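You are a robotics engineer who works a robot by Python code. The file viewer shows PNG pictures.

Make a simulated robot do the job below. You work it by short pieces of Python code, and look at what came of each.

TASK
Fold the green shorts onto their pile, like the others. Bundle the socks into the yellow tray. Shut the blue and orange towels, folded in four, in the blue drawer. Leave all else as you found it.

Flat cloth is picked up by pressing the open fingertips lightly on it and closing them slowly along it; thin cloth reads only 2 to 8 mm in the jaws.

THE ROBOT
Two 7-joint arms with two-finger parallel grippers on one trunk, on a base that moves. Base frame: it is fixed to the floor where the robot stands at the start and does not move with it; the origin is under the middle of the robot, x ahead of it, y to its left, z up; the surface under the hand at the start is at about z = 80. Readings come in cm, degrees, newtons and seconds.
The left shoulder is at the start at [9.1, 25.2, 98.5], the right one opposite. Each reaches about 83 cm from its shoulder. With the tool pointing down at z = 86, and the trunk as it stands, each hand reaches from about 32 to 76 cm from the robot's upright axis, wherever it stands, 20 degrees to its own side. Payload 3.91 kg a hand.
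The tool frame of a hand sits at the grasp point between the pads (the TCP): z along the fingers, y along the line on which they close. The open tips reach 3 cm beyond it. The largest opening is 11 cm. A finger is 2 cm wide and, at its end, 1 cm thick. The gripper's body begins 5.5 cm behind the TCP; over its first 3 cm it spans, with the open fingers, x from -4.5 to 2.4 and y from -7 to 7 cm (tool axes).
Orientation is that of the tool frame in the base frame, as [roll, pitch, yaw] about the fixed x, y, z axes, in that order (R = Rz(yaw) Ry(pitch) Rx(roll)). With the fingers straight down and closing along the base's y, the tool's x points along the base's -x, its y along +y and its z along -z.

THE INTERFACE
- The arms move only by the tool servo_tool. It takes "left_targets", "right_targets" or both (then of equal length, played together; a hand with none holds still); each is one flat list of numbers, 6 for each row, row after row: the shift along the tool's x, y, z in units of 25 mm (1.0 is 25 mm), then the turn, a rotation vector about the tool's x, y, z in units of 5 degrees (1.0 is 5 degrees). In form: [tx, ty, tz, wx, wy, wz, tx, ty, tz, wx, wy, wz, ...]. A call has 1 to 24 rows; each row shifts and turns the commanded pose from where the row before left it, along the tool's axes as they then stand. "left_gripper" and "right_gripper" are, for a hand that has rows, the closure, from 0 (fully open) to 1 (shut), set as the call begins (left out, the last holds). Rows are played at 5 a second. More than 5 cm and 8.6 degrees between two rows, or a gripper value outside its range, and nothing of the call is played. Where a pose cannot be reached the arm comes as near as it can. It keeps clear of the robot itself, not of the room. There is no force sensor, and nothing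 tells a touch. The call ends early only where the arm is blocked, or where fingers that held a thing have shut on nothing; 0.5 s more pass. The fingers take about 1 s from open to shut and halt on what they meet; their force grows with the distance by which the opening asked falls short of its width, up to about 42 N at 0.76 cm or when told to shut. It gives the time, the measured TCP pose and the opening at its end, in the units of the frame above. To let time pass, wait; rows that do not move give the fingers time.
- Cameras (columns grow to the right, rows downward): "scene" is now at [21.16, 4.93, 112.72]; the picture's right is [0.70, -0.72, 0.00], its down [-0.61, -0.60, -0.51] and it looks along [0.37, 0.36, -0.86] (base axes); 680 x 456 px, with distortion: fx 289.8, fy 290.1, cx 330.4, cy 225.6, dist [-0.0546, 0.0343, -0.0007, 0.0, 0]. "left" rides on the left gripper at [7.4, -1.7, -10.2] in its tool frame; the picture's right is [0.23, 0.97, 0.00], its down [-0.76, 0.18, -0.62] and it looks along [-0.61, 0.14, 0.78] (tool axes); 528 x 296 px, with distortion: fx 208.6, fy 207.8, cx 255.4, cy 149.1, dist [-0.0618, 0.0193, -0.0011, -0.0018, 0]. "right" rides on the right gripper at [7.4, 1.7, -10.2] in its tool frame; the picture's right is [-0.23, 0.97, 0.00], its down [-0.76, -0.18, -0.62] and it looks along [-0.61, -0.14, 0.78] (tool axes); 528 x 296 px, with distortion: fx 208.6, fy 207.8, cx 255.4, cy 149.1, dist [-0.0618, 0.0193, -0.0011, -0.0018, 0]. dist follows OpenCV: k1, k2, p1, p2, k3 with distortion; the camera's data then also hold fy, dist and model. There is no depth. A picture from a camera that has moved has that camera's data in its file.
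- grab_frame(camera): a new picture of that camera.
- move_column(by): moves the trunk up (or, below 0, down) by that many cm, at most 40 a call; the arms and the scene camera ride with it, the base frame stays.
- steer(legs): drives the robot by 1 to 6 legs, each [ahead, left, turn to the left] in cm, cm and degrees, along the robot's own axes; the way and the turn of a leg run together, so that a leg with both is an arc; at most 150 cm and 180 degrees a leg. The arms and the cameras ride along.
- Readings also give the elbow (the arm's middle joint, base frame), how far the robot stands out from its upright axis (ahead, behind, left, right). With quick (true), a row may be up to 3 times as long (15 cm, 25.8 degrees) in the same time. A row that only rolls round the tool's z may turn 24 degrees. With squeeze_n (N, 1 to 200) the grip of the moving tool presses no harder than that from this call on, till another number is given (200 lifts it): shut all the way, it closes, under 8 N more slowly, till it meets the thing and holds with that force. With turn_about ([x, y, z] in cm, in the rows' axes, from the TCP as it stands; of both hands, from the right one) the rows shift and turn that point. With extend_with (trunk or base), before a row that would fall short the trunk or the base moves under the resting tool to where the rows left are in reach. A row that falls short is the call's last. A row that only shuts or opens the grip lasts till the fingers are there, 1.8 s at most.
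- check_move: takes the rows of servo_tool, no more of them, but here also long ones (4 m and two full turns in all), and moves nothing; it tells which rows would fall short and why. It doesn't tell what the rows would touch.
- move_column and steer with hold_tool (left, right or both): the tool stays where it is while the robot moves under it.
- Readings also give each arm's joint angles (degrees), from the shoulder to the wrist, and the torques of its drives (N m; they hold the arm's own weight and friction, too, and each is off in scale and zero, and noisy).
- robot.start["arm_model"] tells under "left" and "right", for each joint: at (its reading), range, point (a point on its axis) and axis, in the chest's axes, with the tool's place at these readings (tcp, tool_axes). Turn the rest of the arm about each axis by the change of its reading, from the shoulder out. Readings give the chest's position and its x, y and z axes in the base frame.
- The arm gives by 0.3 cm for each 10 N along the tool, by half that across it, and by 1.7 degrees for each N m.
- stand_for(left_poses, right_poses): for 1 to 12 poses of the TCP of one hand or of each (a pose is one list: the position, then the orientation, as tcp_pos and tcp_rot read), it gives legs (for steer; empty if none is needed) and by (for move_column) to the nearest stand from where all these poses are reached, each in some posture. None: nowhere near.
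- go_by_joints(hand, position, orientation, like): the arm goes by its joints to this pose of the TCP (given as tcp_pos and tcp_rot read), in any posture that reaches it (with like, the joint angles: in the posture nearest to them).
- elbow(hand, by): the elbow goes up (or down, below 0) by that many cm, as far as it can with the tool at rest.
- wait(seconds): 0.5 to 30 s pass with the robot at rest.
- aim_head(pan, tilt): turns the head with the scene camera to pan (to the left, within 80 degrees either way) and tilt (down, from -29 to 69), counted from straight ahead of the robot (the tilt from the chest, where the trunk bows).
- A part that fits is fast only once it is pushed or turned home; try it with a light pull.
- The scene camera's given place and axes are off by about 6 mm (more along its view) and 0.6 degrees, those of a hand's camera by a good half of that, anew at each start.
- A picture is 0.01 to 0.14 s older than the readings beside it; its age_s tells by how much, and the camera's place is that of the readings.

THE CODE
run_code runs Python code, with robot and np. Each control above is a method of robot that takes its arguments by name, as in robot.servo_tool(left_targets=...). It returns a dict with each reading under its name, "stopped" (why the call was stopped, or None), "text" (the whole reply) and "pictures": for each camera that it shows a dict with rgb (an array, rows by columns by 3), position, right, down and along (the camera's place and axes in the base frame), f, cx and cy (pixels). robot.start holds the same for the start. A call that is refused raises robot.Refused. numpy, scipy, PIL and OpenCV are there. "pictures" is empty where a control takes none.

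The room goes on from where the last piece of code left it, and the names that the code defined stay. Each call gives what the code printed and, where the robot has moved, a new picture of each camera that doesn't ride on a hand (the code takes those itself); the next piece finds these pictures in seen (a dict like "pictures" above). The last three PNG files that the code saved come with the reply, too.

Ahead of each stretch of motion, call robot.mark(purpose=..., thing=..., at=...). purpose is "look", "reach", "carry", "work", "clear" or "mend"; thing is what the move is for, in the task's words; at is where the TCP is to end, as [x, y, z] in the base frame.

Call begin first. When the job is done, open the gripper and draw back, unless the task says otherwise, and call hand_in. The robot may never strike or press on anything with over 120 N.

Request:
begin()

```text
The code runs in /workdir/runs/start0.
time: 0.0
left_tcp_pos: [30.34, 38.41, 88.66]
left_tcp_rot: [-179.8, 0.1, -179.5]
left_opening: 10.99
left_joint angles: [24.7, 80.7, 39.0, 141.9, 106.2, -113.4, 51.7]
left_joint torques: [5.22, 11.51, 5.88, -1.45, 0.02, 0.09, 0.02]
left_elbow: [10.59, 58.31, 94.6]
right_tcp_pos: [50.15, -0.05, 93.96]
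right_tcp_rot: [179.9, 0.0, 179.5]
right_opening: 10.99
right_joint angles: [143.0, 11.8, -86.2, 87.8, -74.0, 97.6, -101.9]
right_joint torques: [22.87, 2.1, 8.02, -1.43, -0.11, -0.01, 0.03]
right_elbow: [40.91, -29.11, 108.1]
trunk travel left (down, up): [-24.4, 27.1]
robot x, y, heading: [-0.15, -0.1, 0.1]
stands out: [54.0, 32.0, 66.0, 35.0]
chest position: [7.47, -0.01, 99.69]
chest axes: [[0.8034, 0.0, -0.5955], [0.0, 1.0, 0.0], [0.5955, 0.0, 0.8034]]
head pan, tilt: [44.3, 59.2]
at 0 s; pictures: scene
```

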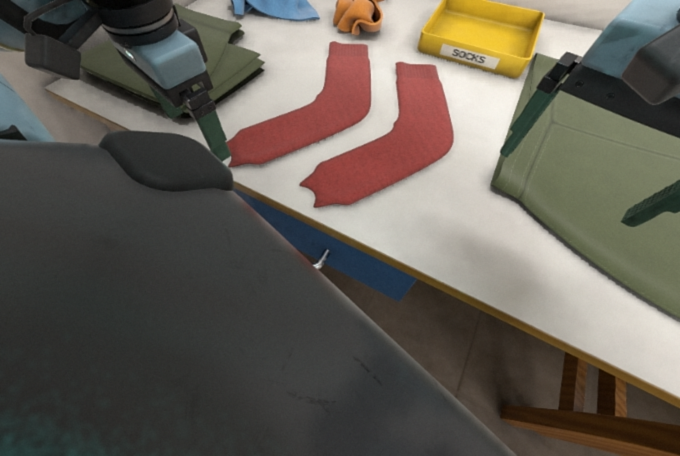

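```python
import time, json
from PIL import Image
s=robot.start
print({k:v for k,v in s.items() if k not in('pictures','text')})
for c in ['left','right']:
    r=robot.grab_frame(camera=c)
    p=r['pictures'][c]
    print({k:v for k,v in p.items() if k!='rgb'})
    Image.fromarray(p['rgb']).resize((1056,592),Image.LANCZOS).save(f'{c}.png')
print({k:v for k,v in s['pictures']['scene'].items() if k!='rgb'})
print([m for m in dir(robot) if not m.startswith('_')])
```

```text
{'stopped': None, 'time': 0.0, 'left_tcp_pos': [30.34, 38.41, 88.66], 'left_tcp_rot': [-179.8, 0.1, -179.5], 'left_opening': 10.99, 'left_joint angles': [24.7, 80.7, 39.0, 141.9, 106.2, -113.4, 51.7], 'left_joint torques': [5.22, 11.51, 5.88, -1.45, 0.02, 0.09, 0.02], 'left_elbow': [10.59, 58.31, 94.6], 'right_tcp_pos': [50.15, -0.05, 93.96], 'right_tcp_rot': [179.9, 0.0, 179.5], 'right_opening': 10.99, 'right_joint angles': [143.0, 11.8, -86.2, 87.8, -74.0, 97.6, -101.9], 'right_joint torques': [22.87, 2.1, 8.02, -1.43, -0.11, -0.01, 0.03], 'right_elbow': [40.91, -29.11, 108.1], 'trunk travel left (down, up)': [-24.4, 27.1], 'robot x, y, heading': [-0.15, -0.1, 0.1], 'stands out': [54.0, 32.0, 66.0, 35.0], 'chest position': [7.47, -0.01, 99.69], 'chest axes': [[0.8034, 0.0, -0.5955], [0.0, 1.0, 0.0], [0.5955, 0.0, 0.8034]], 'head pan, tilt': [44.3, 59.2], 'arm_model': {'left': {'at': [24.67, 80.66, 39.04, 141.91, 106.25, -113.44, 51.74], 'range': [[-66.0, 170.0], [-23.0, 147.0], [-147.0, 147.0], [2.0, 144.0], [-164.0, 164.0], [-115.0, 115.0], [-172.0, 172.0]], 'point': [[2.0, 18.2, 0.0], [2.0, 25.2, 0.0], [2.68, 35.05, -1.47], [5.59, 58.35, -2.24], [8.96, 53.4, 6.12], [13.6, 38.49, 20.0], [16.88, 38.47, 15.58]], 'axis': [[0.0, -1.0, 0.0], [0.9087, 0.0, 0.4174], [-0.0677, -0.9867, 0.1475], [0.8923, -0.126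, -0.4336], [-0.2221, 0.7136, -0.6644], [-0.6271, -0.6264, -0.4631], [-0.5967, 0.004, 0.8025]], 'slides': [False, False, False, False, False, False, False], 'tcp': [24.93, 38.41, 4.75], 'tool_axes': [[-0.8025, -0.0091, -0.5966], [-0.0049, 1.0, -0.0087], [0.5967, -0.004, -0.8025]]}, 'right': {'at': [142.99, 11.81, -86.15, 87.84, -74.04, 97.56, -101.89], 'range': [[-66.0, 170.0], [-23.0, 147.0], [-147.0, 147.0], [2.0, 144.0], [-164.0, 164.0], [-115.0, 115.0], [-172.0, 172.0]], 'point': [[2.0, -18.2, 0.0], [2.0, -25.2, 0.0], [7.88, -27.24, 7.8], [21.82, -29.08, 26.62], [24.47, -20.29, 31.23], [26.39, -0.06, 36.1], [29.66, -0.06, 31.68]], 'axis': [[0.0, -1.0, 0.0], [0.7986, 0.0, -0.6019], [0.5892, -0.2047, 0.7816], [-0.805, -0.0657, 0.5896], [0.0915, 0.9682, 0.2329], [-0.7849, 0.2141, -0.5815], [0.5954, 0.0011, -0.8034]], 'slides': [False, False, False, False, False, False, False], 'tcp': [37.7, -0.04, 20.83], 'tool_axes': [[-0.8034, 0.0082, -0.5954], [0.0059, 1.0, 0.0057], [0.5954, 0.0011, -0.8034]]}}}
{'position': array([23.04, 36.56, 98.82]), 'right': array([-0.2368,  0.9715, -0.0022]), 'down': array([0.7586, 0.1864, 0.6243]), 'along': array([ 0.6069,  0.1462, -0.7812]), 'f': 208.6, 'cx': 255.4, 'cy': 149.1, 'fy': 207.8, 'dist': array([-0.0618,  0.0193, -0.0011, -0.0018,  0.    ]), 'model': 'radial', 'age_s': 0.1}
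{'position': array([ 42.78,   1.81, 104.16]), 'right': array([0.2345, 0.9722, 0.0031]), 'down': array([ 0.7602, -0.1853,  0.6228]), 'along': array([ 0.606 , -0.1436, -0.7824]), 'f': 208.6, 'cx': 255.4, 'cy': 149.1, 'fy': 207.8, 'dist': array([-0.0618,  0.0193, -0.0011, -0.0018,  0.    ]), 'model': 'radial', 'age_s': 0.116}
{'position': array([ 21.16,   4.93, 112.72]), 'right': array([ 0.6983, -0.7159,  0.    ]), 'down': array([-0.6147, -0.5996, -0.5126]), 'along': array([ 0.3669,  0.3579, -0.8586]), 'f': 289.8, 'cx': 330.4, 'cy': 225.6, 'fy': 290.1, 'dist': array([-0.0546,  0.0343, -0.0007,  0.    ,  0.    ]), 'model': 'radial', 'age_s': 0.093}
['Refused', 'start']
at 0 s; pictures: left.png, right.png
```

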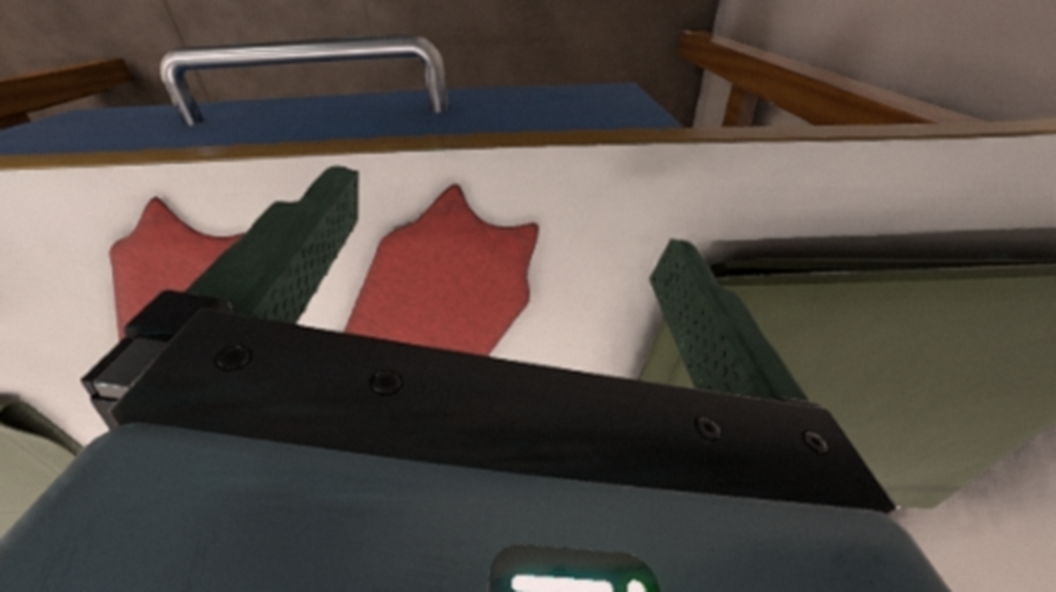

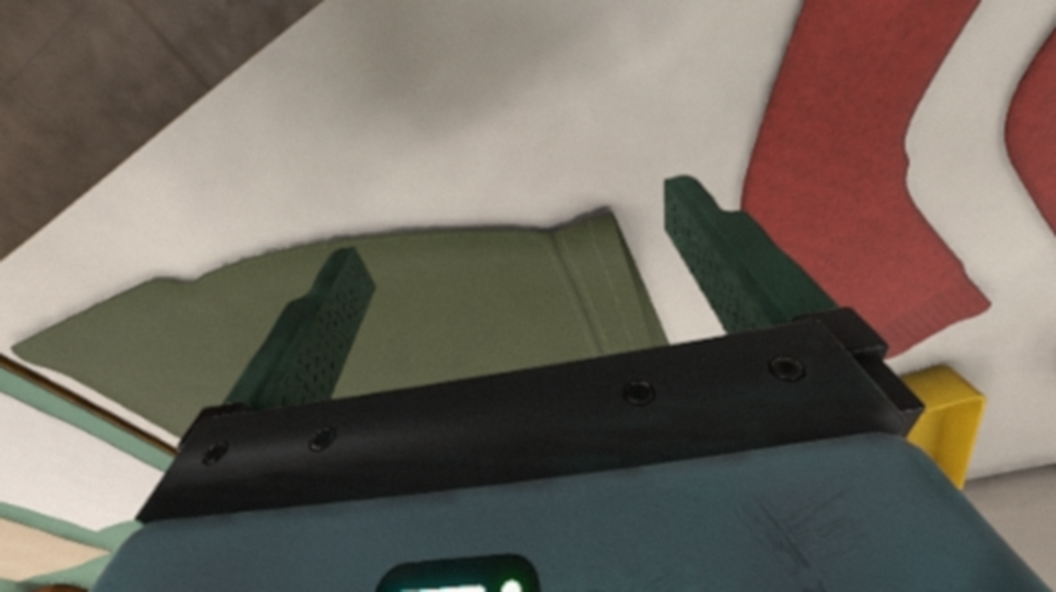

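```python
import cv2
from scipy.spatial.transform import Rotation as Rot
def save(p,name,sc=2):
    im=Image.fromarray(p['rgb']); im.resize((int(im.width*sc),int(im.height*sc)),Image.LANCZOS).save(name)
robot.mark(purpose='look',thing='the table',at=[50,0,94])
r=robot.aim_head(pan=35,tilt=20)
print(r['text'])
P1=robot.grab_frame(camera='scene')['pictures']['scene']; save(P1,'a.png')
r=robot.aim_head(pan=-20,tilt=20)
P2=robot.grab_frame(camera='scene')['pictures']['scene']; save(P2,'b.png')
```

```text
time: 1.5
left_tcp_pos: [30.34, 38.41, 88.66]
left_tcp_rot: [-179.8, 0.1, -179.5]
left_opening: 10.99
left_joint angles: [24.7, 80.7, 39.0, 141.9, 106.2, -113.4, 51.7]
left_joint torques: [5.38, 11.42, 5.92, -1.37, 0.05, 0.09, 0.03]
left_elbow: [10.59, 58.31, 94.6]
right_tcp_pos: [50.15, -0.04, 93.96]
right_tcp_rot: [179.9, 0.0, 179.5]
right_opening: 10.99
right_joint angles: [143.0, 11.8, -86.2, 87.8, -74.0, 97.6, -101.9]
right_joint torques: [22.71, 1.89, 7.77, -1.59, -0.1, 0.03, 0.01]
right_elbow: [40.91, -29.11, 108.1]
trunk travel left (down, up): [-24.4, 27.1]
robot x, y, heading: [-0.15, -0.1, 0.1]
stands out: [54.0, 32.0, 66.0, 35.0]
chest position: [7.47, -0.01, 99.69]
chest axes: [[0.8034, 0.0, -0.5955], [0.0, 1.0, 0.0], [0.5955, 0.0, 0.8034]]
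head pan, tilt: [35.0, 20.0]
at 3 s; pictures: scene, a.png, b.png
```

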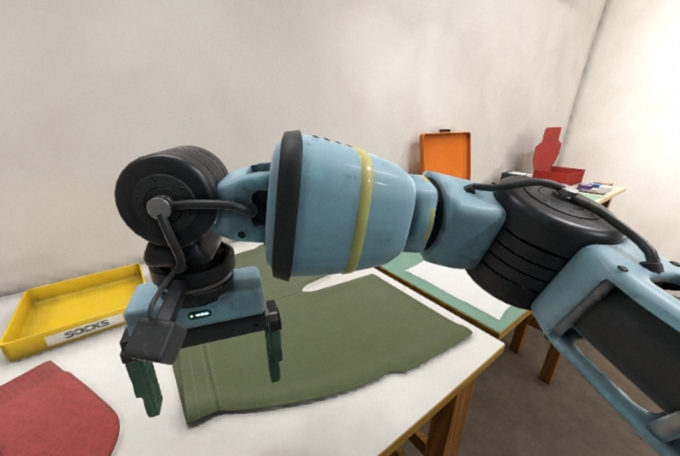

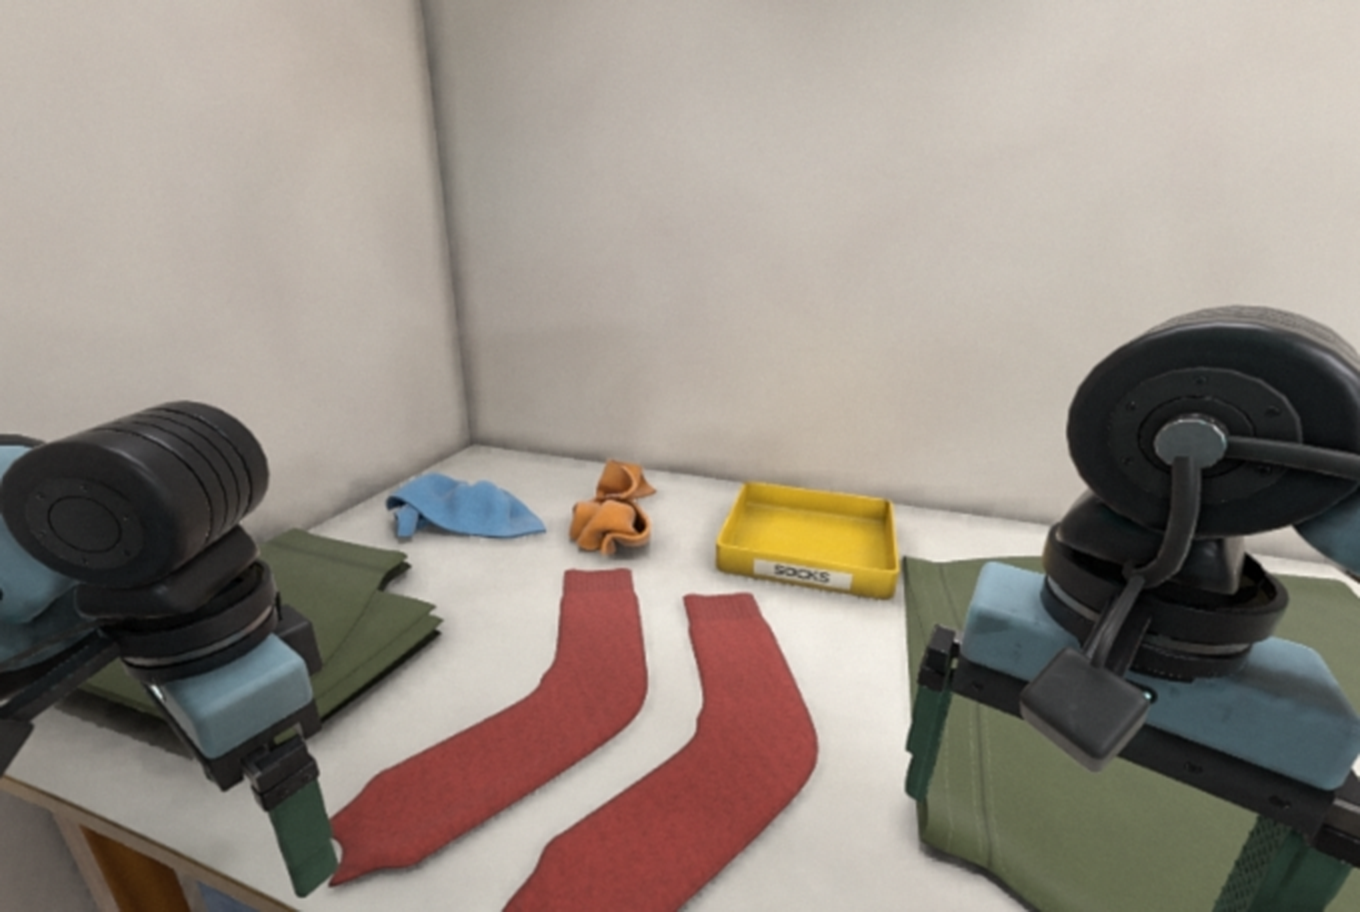

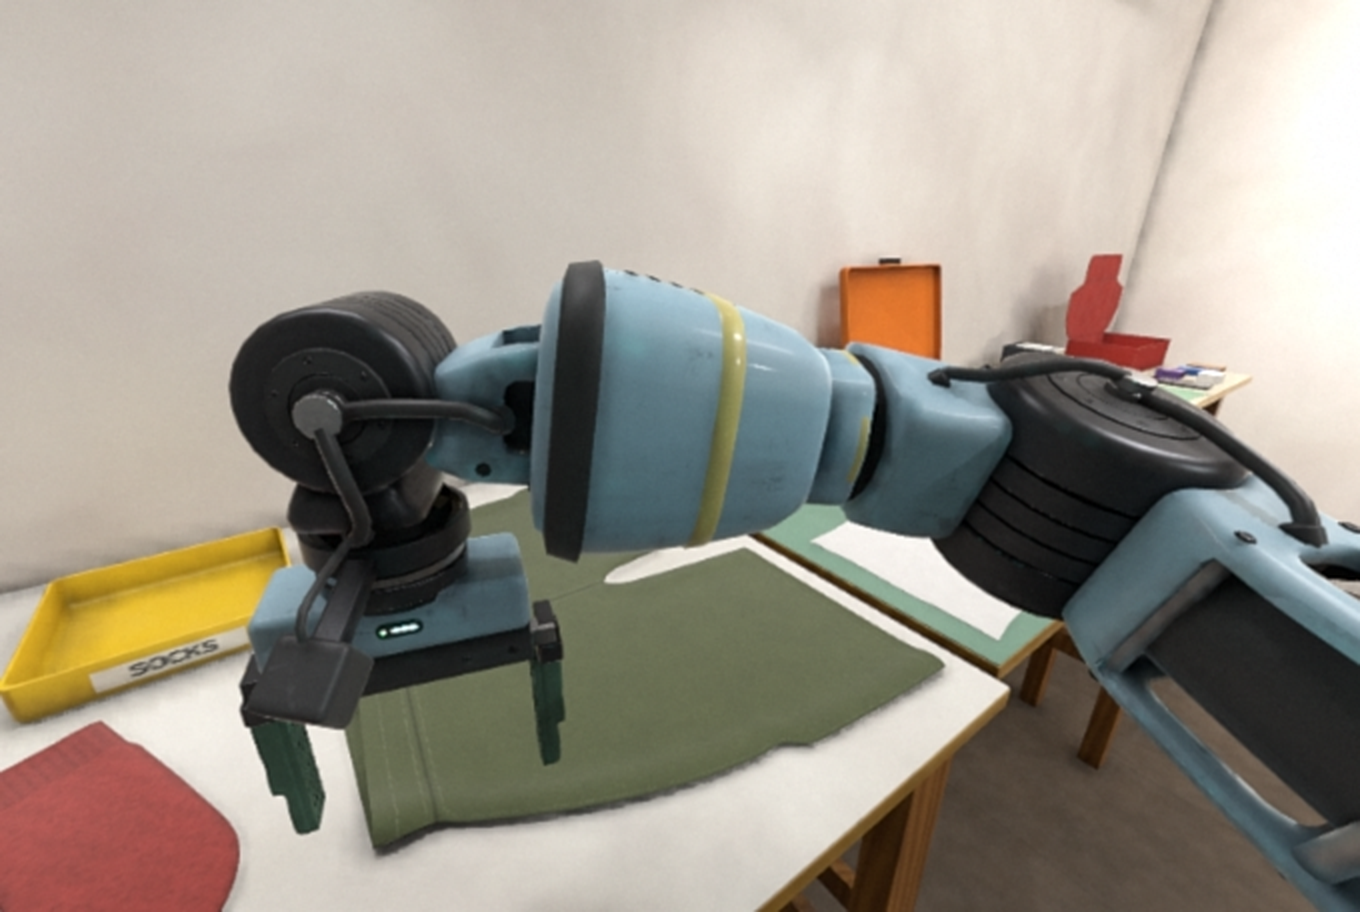

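```python
def K(p): return np.array([[p['f'],0,p['cx']],[0,p['fy'],p['cy']],[0,0,1.]])
def Rc(p): return np.array([p['right'],p['down'],p['along']],float)
def ray(p,u,v):
    n=cv2.undistortPointsIter(np.array([[[u,v]]],float),K(p),np.array(p['dist'],float),None,None,(3,50,1e-9))[0,0]
    d=Rc(p).T@np.array([n[0],n[1],1.]); return d/np.linalg.norm(d)
def bp(p,u,v,z=80.,sc=1):
    if sc!=1: u=(u+.5)/sc-.5; v=(v+.5)/sc-.5
    d=ray(p,u,v); o=np.array(p['position'],float); return o+d*(z-o[2])/d[2]
def proj(p,X):
    X=np.asarray(X,float); c=(X-np.array(p['position']))@Rc(p).T
    z=c[...,2]; x=c[...,0]/z; y=c[...,1]/z; k1,k2,p1,p2,k3=p['dist']
    r2=x*x+y*y; f=1+k1*r2+k2*r2*r2+k3*r2**3
    xd=x*f+2*p1*x*y+p2*(r2+2*x*x); yd=y*f+p1*(r2+2*y*y)+2*p2*x*y
    u=p['f']*xd+p['cx']; v=p['fy']*yd+p['cy']
    bad=(z<=0)|(r2>3.2)
    return np.stack([np.where(bad,-1e4,u),np.where(bad,-1e4,v)],-1)
def tri(obs):
    A=np.zeros((3,3));b=np.zeros(3)
    for p,u,v in obs:
        d=ray(p,u,v);M=np.eye(3)-np.outer(d,d);A+=M;b+=M@np.array(p['position'])
    X=np.linalg.solve(A,b); return X,[np.round(proj(p,X)-[u,v],1) for p,u,v in obs]
def ortho(p,xr,yr,z=80.,s=8,name=None,grid=10):
    # up = +x, left = +y
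    H=int((xr[1]-xr[0])*s);W=int((yr[1]-yr[0])*s)
    xs=xr[1]-(np.arange(H)+.5)/s; ys=yr[1]-(np.arange(W)+.5)/s
    X,Y=np.meshgrid(xs,ys,indexing='ij')
    uv=proj(p,np.stack([X,Y,np.full_like(X,z)],-1)).astype(np.float32)
    im=cv2.remap(p['rgb'],uv[...,0],uv[...,1],cv2.INTER_CUBIC)
    if grid:
        ov=im.copy()
        for x in range(int(np.ceil(xr[0]/grid)*grid),int(xr[1])+1,grid):
            r=int((xr[1]-x)*s); cv2.line(ov,(0,r),(W,r),(0,255,255),1); cv2.putText(im,str(x),(2,r-2),0,.45,(255,0,255),1);cv2.putText(ov,str(x),(2,r-2),0,.45,(255,0,255),1)
        for y in range(int(np.ceil(yr[0]/grid)*grid),int(yr[1])+1,grid):
            c=int((yr[1]-y)*s); cv2.line(ov,(c,0),(c,H),(0,255,255),1); cv2.putText(im,str(y),(c+2,12),0,.45,(255,0,255),1);cv2.putText(ov,str(y),(c+2,12),0,.45,(255,0,255),1)
        im=cv2.addWeighted(im,.65,ov,.35,0)
    if name: Image.fromarray(im).save(name)
    return im
P0=robot.start['pictures']['scene']
ortho(P1,(0,120),(-60,110),name='a.png');ortho(P2,(0,120),(-60,110),name='b.png');ortho(P0,(0,120),(-60,110),name='c.png')
print(P1['position'],P2['position'])
```

```text
[ 24.19   5.65 118.74] [ 25.38  -3.38 118.74]
at 3 s; pictures: a.png, b.png, c.png
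```

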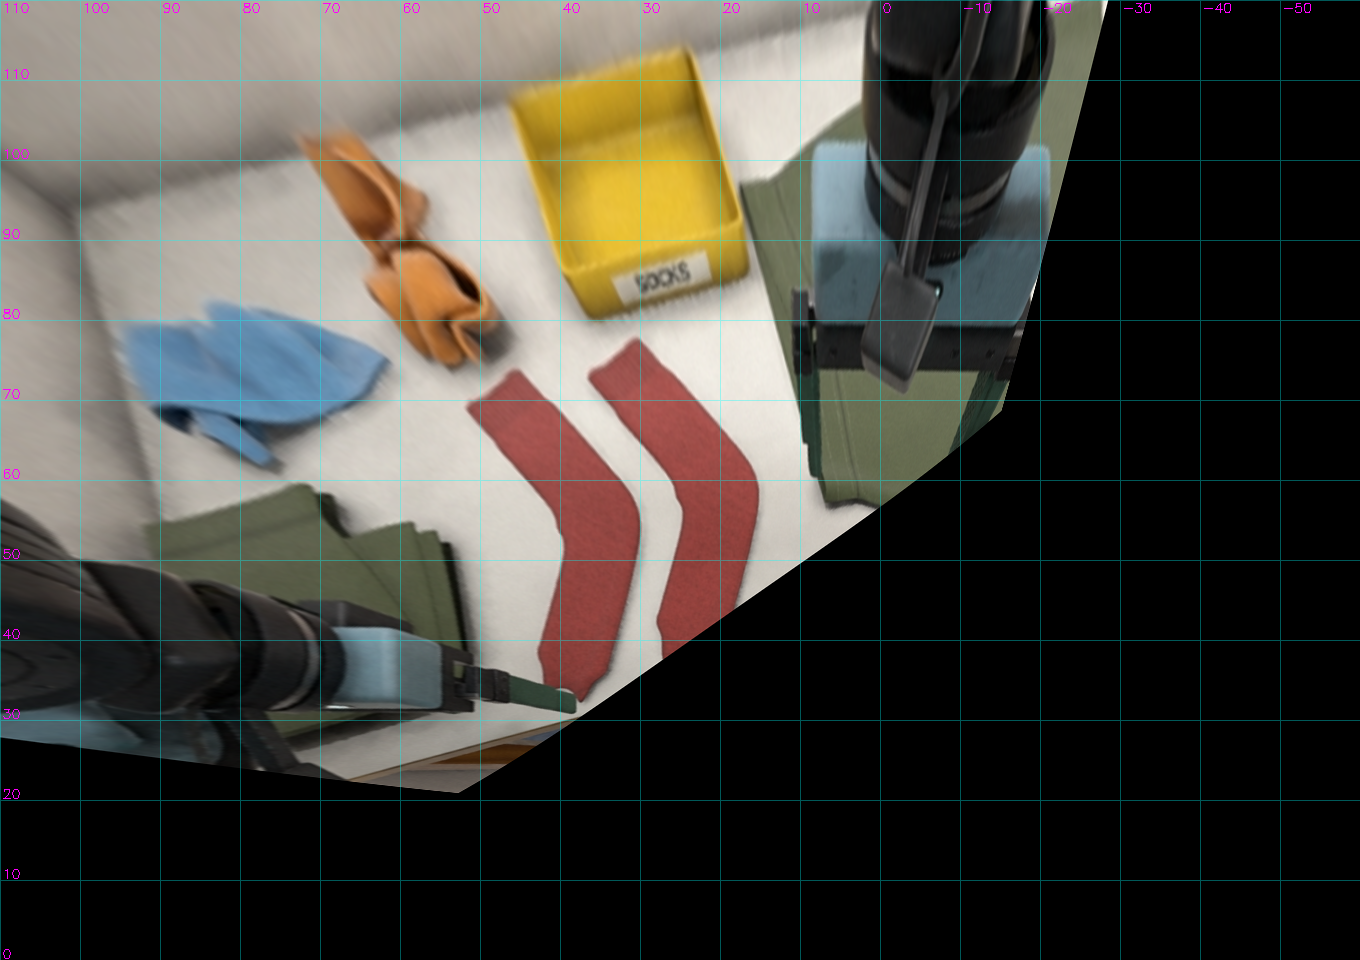

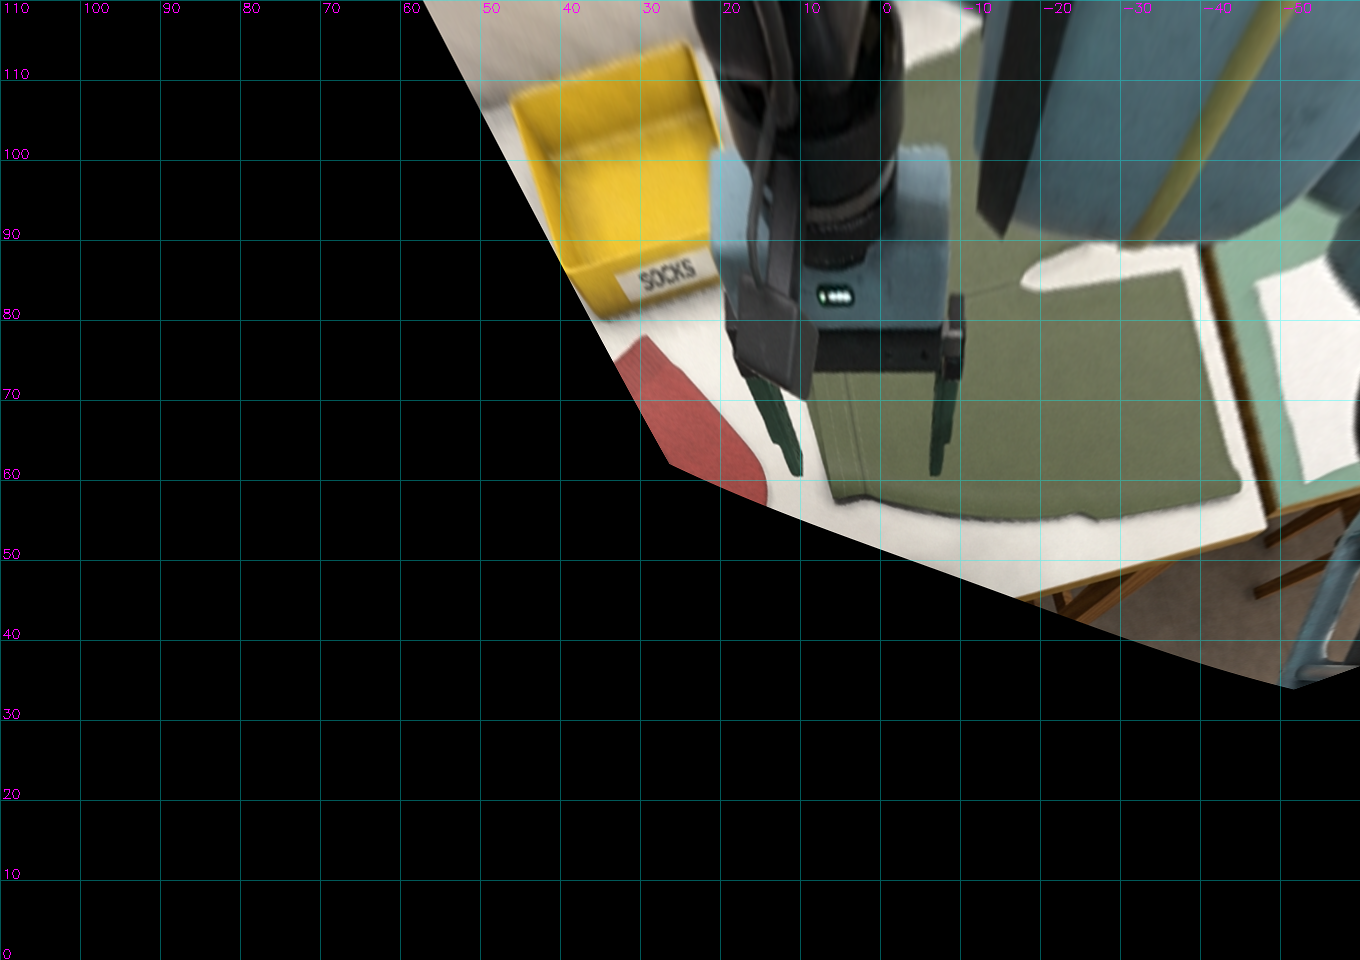

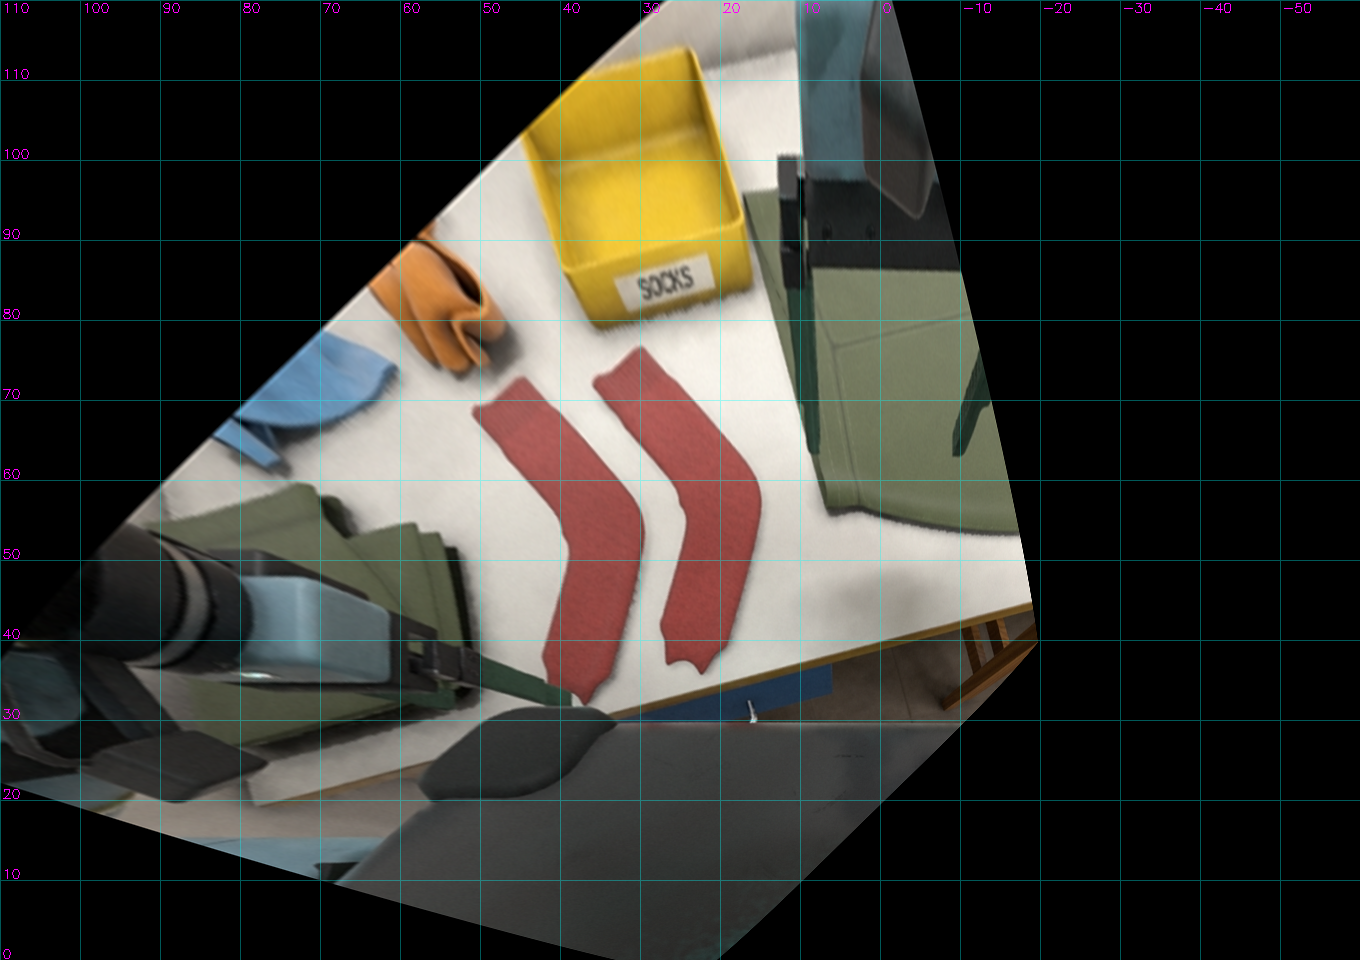

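```python
from scipy.spatial.transform import Slerp
ST={'r':r}
def upd(r): ST['r']=r; return r
def E2R(e): return Rot.from_euler('xyz',e,degrees=True)
def R2E(R): return R.as_euler('xyz',degrees=True)
def cur(h): r=ST['r']; return np.array(r[h+'_tcp_pos'],float),E2R(r[h+'_tcp_rot'])
def down(yaw=0,tilt=0,tdir=None):
    # fingers down, camera side toward -heading; yaw about z; tilt: fingers lean toward heading tdir
    R=Rot.from_euler('z',yaw,degrees=True)*E2R([180,0,180])
    if tilt:
        a=np.radians(yaw if tdir is None else tdir)
        R=Rot.from_rotvec(np.radians(tilt)*np.array([np.sin(a),-np.cos(a),0]))*R
    return R
def rows_from(p0,R0,poses):
    out=[]
    for p,R in poses:
        t=R0.inv().apply(np.array(p)-p0)/2.5; w=np.degrees((R0.inv()*R).as_rotvec())/5
        out+=list(t)+list(w); p0,R0=np.array(p,float),R
    return [float(x) for x in out]
def brief(r):
    print('t',r['time'],'stopped',r['stopped'])
    for h in('left','right'):
        print(' ',h,r[h+'_tcp_pos'],r[h+'_tcp_rot'],'open',r[h+'_opening'],'q',r[h+'_joint angles'],'elb',r[h+'_elbow'])
    print('  base',r['robot x, y, heading'],'chest',r['chest position'],r['chest axes'][0],'travel',r['trunk travel left (down, up)'],'out',r['stands out'])
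p,R=cur('right')
for tgt in ([59,-45,83],[85,-20,83],[100,-20,83]):
    c=robot.check_move(right_targets=rows_from(p,R,[(tgt,down(15))])); print(c['text'])
print(robot.stand_for(left_poses=[[57,7,83,180,0,-165],[97,17,83,180,0,-165]],right_poses=[[59,-45,83,180,0,-165],[113,-30,83,180,0,-165]]))
print(robot.stand_for(left_poses=[[57,7,83,180,0,-165]],right_poses=[[59,-45,83,180,0,-165]]))
```

```text
right hand would fall short: row 1 (row 1: joint 7 at its end (1 is at the shoulder); short by 1.8 cm and 1.0 degrees; another posture of the arm reaches the last pose; with extend_with the robot looks for a place from which the rows are in reach)
right hand would fall short: row 1 (row 1: joint 7 at its end (1 is at the shoulder); short by 16.0 cm and 6.0 degrees; no clear posture reaches the last pose from here; it does with the base 20.0 cm ahead and 0.0 to the left; with extend_with the robot looks for a place from which the rows are in reach)
right hand would fall short: row 1 (row 1: the arm is stretched; short by 32.7 cm and 9.0 degrees; no clear posture reaches the last pose from here; it does with the base 45.0 cm ahead and 0.0 to the left; with extend_with the robot looks for a place from which the rows are in reach)
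{'stopped': None, 'text': 'legs: None\nby: None', 'legs': None, 'by': None, 'pictures': {}}
{'stopped': None, 'text': 'legs: [[0.0, -7.5, 0.0]]\nby: 0.0', 'legs': [[0.0, -7.5, 0.0]], 'by': 0.0, 'pictures': {}}
at 3 s; pictures: scene
```

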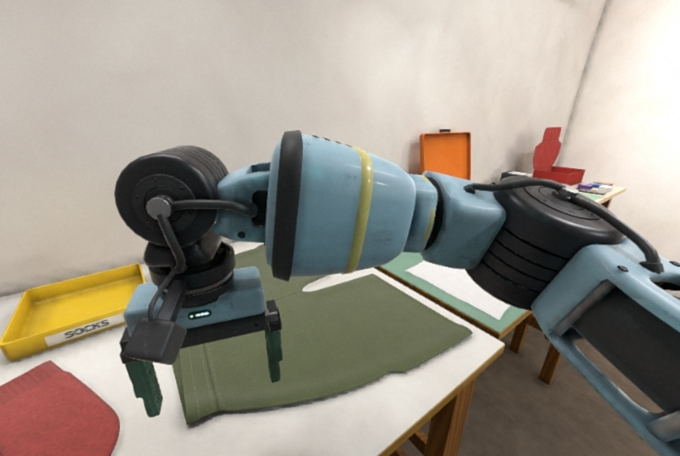

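```python
AM=robot.start['arm_model']
def chestT(r=None):
    r=r or ST['r']; T=np.eye(4); T[:3,:3]=Rot.from_matrix(np.array(r['chest axes']).T).as_matrix(); T[:3,3]=r['chest position']; return T
def _rod(a,t):
    Kx=np.array([[0,-a[2],a[1]],[a[2],0,-a[0]],[-a[1],a[0],0]]); return np.eye(3)+np.sin(t)*Kx+(1-np.cos(t))*Kx@Kx
MD={}
for h in AM:
    m=AM[h]; ax=np.array(m['axis']); ax/=np.linalg.norm(ax,axis=1)[:,None]
    MD[h]=dict(at=np.array(m['at']),rg=np.array(m['range']),pt=np.array(m['point']),ax=ax,tcp=np.array(m['tcp']),R=Rot.from_matrix(np.array(m['tool_axes']).T).as_matrix())
def fk(h,q,C):
    m=MD[h]; R=C[:3,:3].copy(); t=C[:3,3].copy(); pts=[];axs=[]
    for i in range(7):
        pts.append(R@m['pt'][i]+t); axs.append(R@m['ax'][i])
        Ri=_rod(m['ax'][i],np.radians(q[i]-m['at'][i])); t=t+R@(m['pt'][i]-Ri@m['pt'][i]); R=R@Ri
    return R@m['tcp']+t,R@m['R'],np.array(pts),np.array(axs)
def ik(h,p,R,q0,C,it=60,marg=2):
    q=np.array(q0,float); rg=MD[h]['rg']; Rm=R.as_matrix(); lo=rg[:,0]+marg; hi=rg[:,1]-marg
    for k in range(it):
        x,Rx,pts,axs=fk(h,q,C)
        e=np.r_[np.array(p)-x,20*Rot.from_matrix(Rm@Rx.T).as_rotvec()]
        if np.linalg.norm(e)<.02: break
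        J=np.vstack([np.cross(axs,x-pts).T,20*axs.T])
        n=np.linalg.norm(e); e=e*min(1,8/n)
        free=np.ones(7)
        for _ in range(3):
            Jf=J*free; dq=np.degrees(Jf.T@np.linalg.solve(Jf@Jf.T+2*np.eye(6),e))
            b=((q<=lo+1e-6)&(dq<0))|((q>=hi-1e-6)&(dq>0))
            if not b.any(): break
            free[b]=0
        q=np.clip(q+dq,lo,hi)
    x,Rx,pts,axs=fk(h,q,C)
    return q,np.linalg.norm(np.array(p)-x),np.degrees(np.linalg.norm(Rot.from_matrix(Rm@Rx.T).as_rotvec())),pts
for h in('left','right'):
    x,R,pts,axs=fk(h,ST['r'][h+'_joint angles'],chestT()); print(x,R2E(Rot.from_matrix(R))); print(pts.round(1))
robot.mark(purpose='look',thing='the green shorts and their pile',at=[50,0,94])
r=upd(robot.move_column(by=20,hold_tool='both')); brief(r)
r=upd(robot.aim_head(pan=0,tilt=40))
P3=robot.grab_frame(camera='scene')['pictures']['scene']; save(P3,'a.png'); print(P3['position'],P3['along'])
```

```text
[30.35139536 38.40283241 88.66713487] [-1.79798775e+02  1.33030127e-01 -1.79503675e+02]
[[  9.1  18.2  98.5]
 [  9.1  25.2  98.5]
 [  8.7  35.   96.9]
 [ 10.6  58.3  94.6]
 [ 18.3  53.4  99.3]
 [ 30.3  38.5 107.7]
 [ 30.3  38.5 102.2]]
[ 5.01657454e+01 -7.04179433e-02  9.39582351e+01] [-1.79993100e+02 -5.44213120e-02  1.79504957e+02]
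[[ 9.100e+00 -1.820e+01  9.850e+01]
 [ 9.100e+00 -2.520e+01  9.850e+01]
 [ 1.840e+01 -2.720e+01  1.013e+02]
 [ 4.090e+01 -2.910e+01  1.081e+02]
 [ 4.570e+01 -2.030e+01  1.102e+02]
 [ 5.020e+01 -1.000e-01  1.130e+02]
 [ 5.020e+01 -1.000e-01  1.075e+02]]
t 6.8 stopped None
  left [30.34, 38.41, 88.61] [-179.7, 0.2, -179.6] open 10.99 q [7.7, 69.2, 1.5, 134.3, 66.4, -94.4, 40.8] elb [5.12, 56.28, 106.18]
  right [50.18, -0.07, 93.84] [-179.9, 0.0, 179.6] open 10.99 q [113.8, 9.6, -102.5, 82.9, -86.4, 78.3, -106.9] elb [38.3, -27.91, 118.9]
  base [-0.15, -0.1, 0.1] chest [3.2, 0.01, 119.13] [0.929, 0.0, -0.3701] travel [-44.4, 7.1] out [55.0, 28.0, 64.0, 34.0]
[ 1.7920e+01 -1.0000e-02  1.3673e+02] [ 7.661e-01 -2.000e-04 -6.427e-01]
at 8 s; pictures: scene, a.png
```

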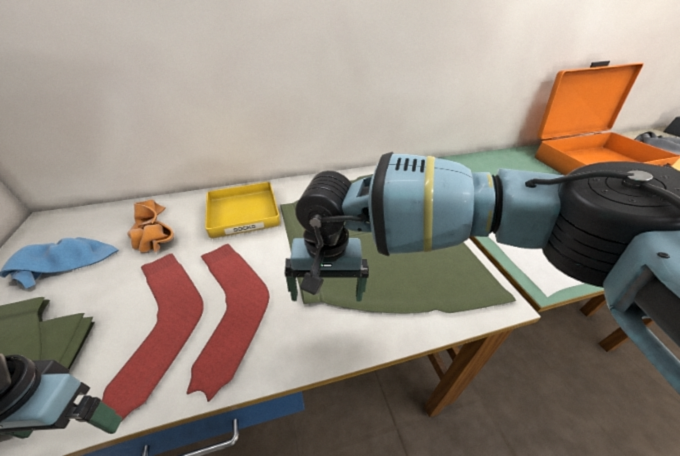

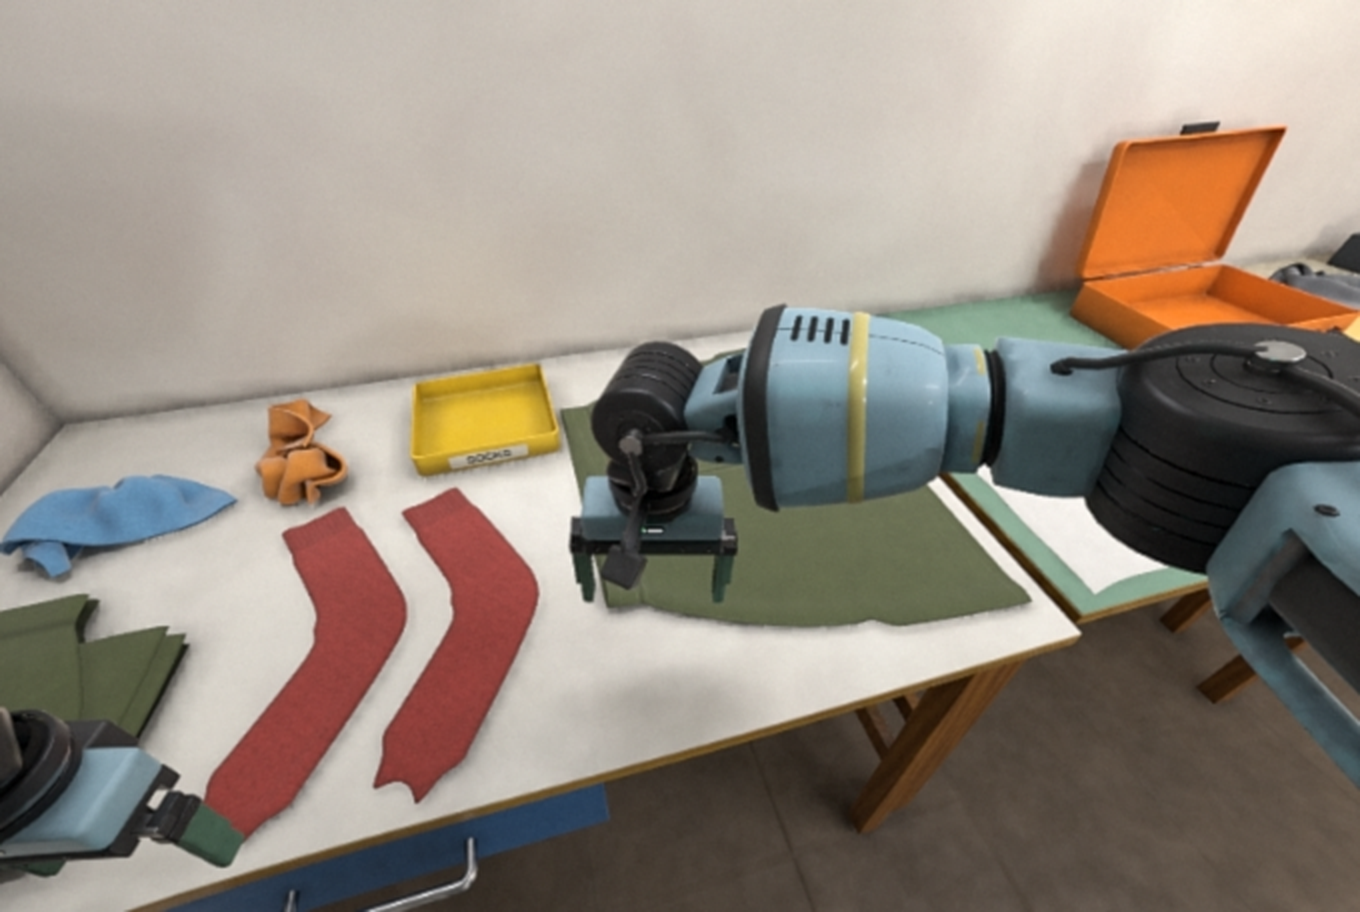

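```python
np.set_printoptions(suppress=True,precision=2,linewidth=160)
CMD={h:cur(h) for h in('left','right')}
def sync(h=None):
    for k in ([h] if h else ['left','right']): CMD[k]=cur(k)
def seg(a,b,n):
    sl=Slerp([0,1],Rot.concatenate([a[1],b[1]]))
    return [(np.array(a[0])+(np.array(b[0],float)-a[0])*t,sl(t)) for t in np.arange(1,n+1)/n]
def nseg(a,b,step,rs=8.0):
    return max(1,int(np.ceil(np.linalg.norm(np.array(b[0])-a[0])/step-1e-6)),int(np.ceil(np.degrees((a[1].inv()*b[1]).magnitude())/rs-1e-6)))
def plan(L=None,R=None,step=4.,start=None):
    W={h:w for h,w in(('left',L),('right',R)) if w}
    st=start or CMD
    prev={h:st[h] for h in W}; out={h:[] for h in W}; N=len(next(iter(W.values())))
    for i in range(N):
        s=step[i] if hasattr(step,'__len__') else step
        nx={h:(np.array(W[h][i][0],float),W[h][i][1] if W[h][i][1] is not None else prev[h][1]) for h in W}
        n=max(nseg(prev[h],nx[h],s) for h in W)
        for h in W: out[h]+=seg(prev[h],nx[h],n); prev[h]=nx[h]
    return out
def sim(pl,C=None,q0=None,v=True):
    C=chestT() if C is None else C; res={}
    for h in pl:
        q=np.array(q0[h] if q0 else ST['r'][h+'_joint angles']); worst=0;wr=0
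        for p,R in pl[h]:
            q,e,er,pts=ik(h,p,R,q,C); worst=max(worst,e);wr=max(wr,er)
        if v: print(h,len(pl[h]),'rows worst',round(worst,2),round(wr,1),'q',q.round(0),'elb',pts[3].round(0))
        res[h]=q
    return res
def play(pl,lg=None,rg=None,v=True,**kw):
    N=len(next(iter(pl.values()))); i=0
    nch=int(np.ceil(N/24)); sz=int(np.ceil(N/nch))
    while i<N:
        a=dict(kw)
        for h in pl:
            a[h+'_targets']=rows_from(*CMD[h],pl[h][i:i+sz])
        if i==0:
            if lg is not None: a['left_gripper']=float(lg)
            if rg is not None: a['right_gripper']=float(rg)
        r=upd(robot.servo_tool(**a))
        for h in pl: CMD[h]=pl[h][min(i+sz,N)-1]
        i+=sz
        if r['stopped'] or 'short' in r['text']:
            print('!!',r['stopped'],[l for l in r['text'].split('\n') if 'short' in l]); sync(); break
    if v:
        for h in pl: print(h,r[h+'_tcp_pos'],r[h+'_tcp_rot'],'open',r[h+'_opening'],'err',(np.array(r[h+'_tcp_pos'])-CMD[h][0]).round(2),'q',r[h+'_joint angles'])
    return r
def go(L=None,R=None,step=4.,lg=None,rg=None,**kw): return play(plan(L,R,step),lg,rg,**kw)
def chk(pl):
    a={}
    for h in pl:
        P=pl[h]; idx=np.unique(np.linspace(0,len(P)-1,min(24,len(P))).round().astype(int))
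        a[h+'_targets']=rows_from(*CMD[h],[P[i] for i in idx])
    print(robot.check_move(**a)['text'])
def snap(c='scene',name=None,sc=2):
    p=robot.grab_frame(camera=c)['pictures'][c]
    if name: save(p,name,sc)
    return p
pl=plan(L=[([32,35,94],down(3)),([45,12,94],down(15))],R=[([49,-8,94],down(3)),([46,-42,92],down(15))])
sim(pl); chk(pl)
```

```text
left 12 rows worst 0.01 0.0 q [  77.   26.  -57.  108.   64. -113.   83.] elb [ 32.  38. 102.]
right 12 rows worst 0.0 0.0 q [ 118.   70. -110.  102.  -91.   75. -163.] elb [ 19. -55. 119.]
every row is in reach
at 8 s; pictures: scene
```

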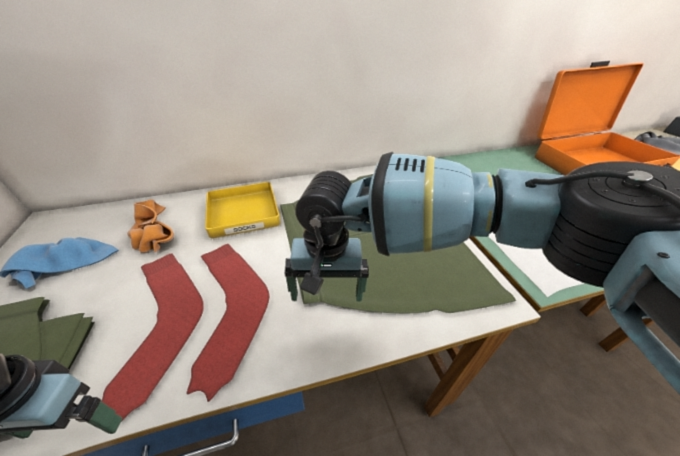

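```python
robot.mark(purpose='look',thing='the pile of shorts',at=[30,38,89])
r=upd(robot.aim_head(pan=52,tilt=42))
P4=snap('scene','a.png'); ortho(P4,(10,90),(20,100),z=82,s=12,name='b.png',grid=10);
```

```text
at 10 s; pictures: scene, a.png, b.png
```

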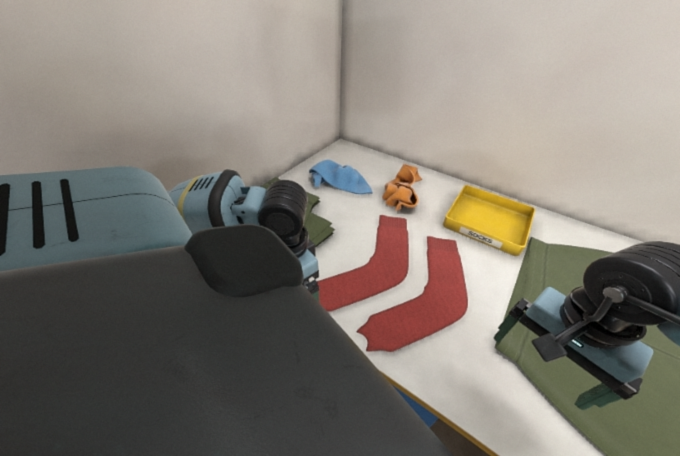

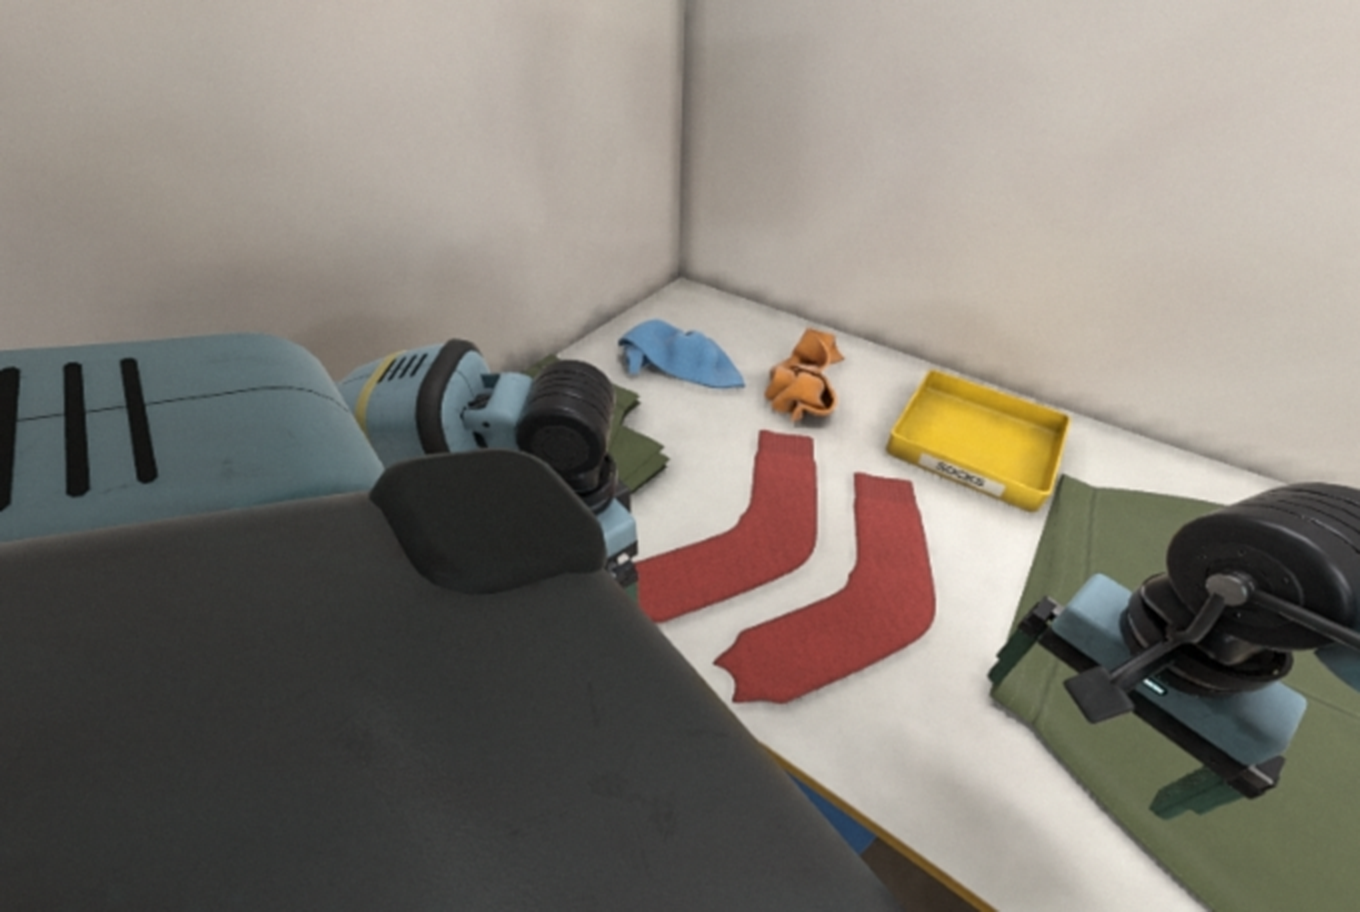

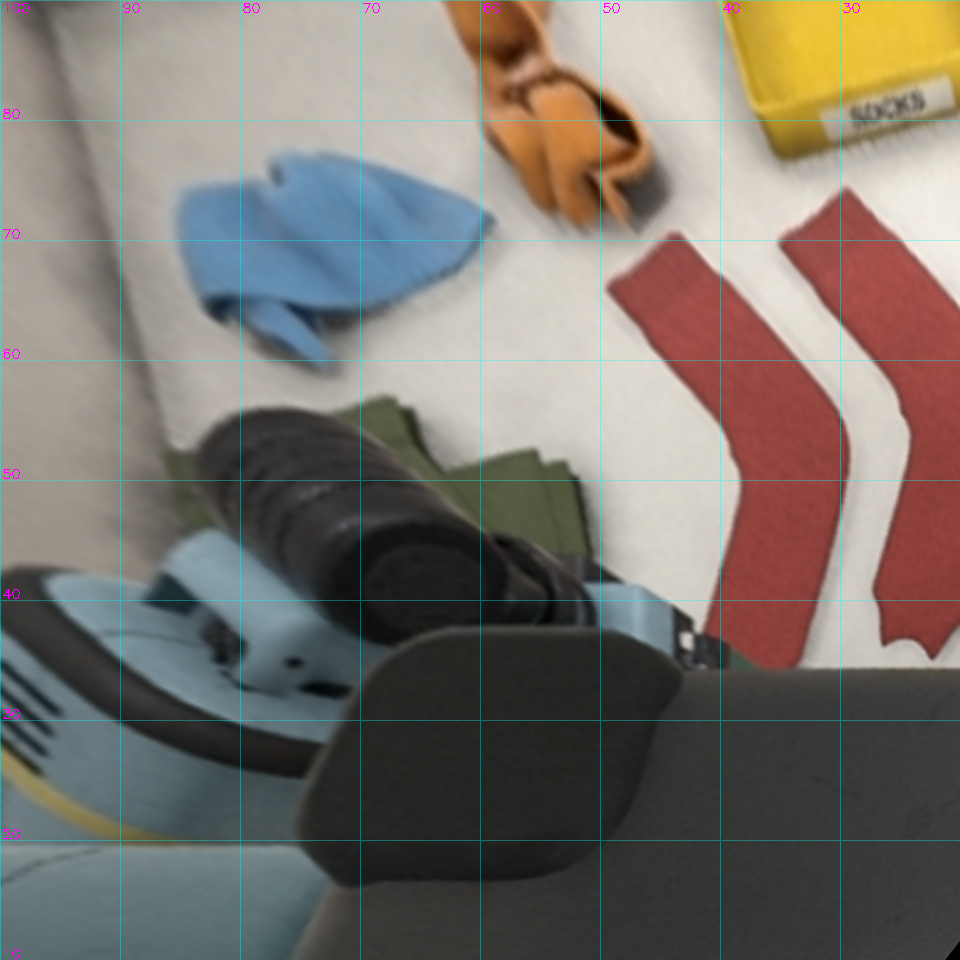

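```python
pl=plan(L=[([36,50,104],down(20))],R=[([46,-42,93],down(10))])
sim(pl); chk(pl)
robot.mark(purpose='look',thing='the pile of shorts',at=[36,50,104])
r=play(pl)
r=upd(robot.aim_head(pan=0,tilt=42))
PL=snap('left'); Image.fromarray(PL['rgb'][::-1,::-1]).resize((1320,740),Image.LANCZOS).save('a.png')
ortho(PL,(10,70),(30,100),z=82.5,s=14,name='b.png',grid=10)
P5=snap('scene'); ortho(P5,(30,130),(-60,50),z=80.3,s=10,name='c.png');
```

```text
left 11 rows worst 0.0 0.0 q [  15.   83.   21.  114.   89. -106.   42.] elb [  7.  58. 115.]
right 11 rows worst 0.0 0.0 q [ 119.   70. -110.  103.  -91.   77. -158.] elb [ 19. -55. 119.]
every row is in reach
left [36.02, 50.04, 103.99] [-179.8, -0.1, -159.9] open 10.99 err [ 0.02  0.04 -0.01] q [11.5, 83.4, 23.0, 113.9, 89.4, -104.3, 42.0]
right [45.95, -41.96, 92.87] [179.7, -0.1, -170.2] open 10.99 err [-0.05  0.04 -0.13] q [116.4, 70.0, -107.6, 102.4, -90.8, 77.0, -157.6]
at 14 s; pictures: scene, a.png, b.png, c.png
```

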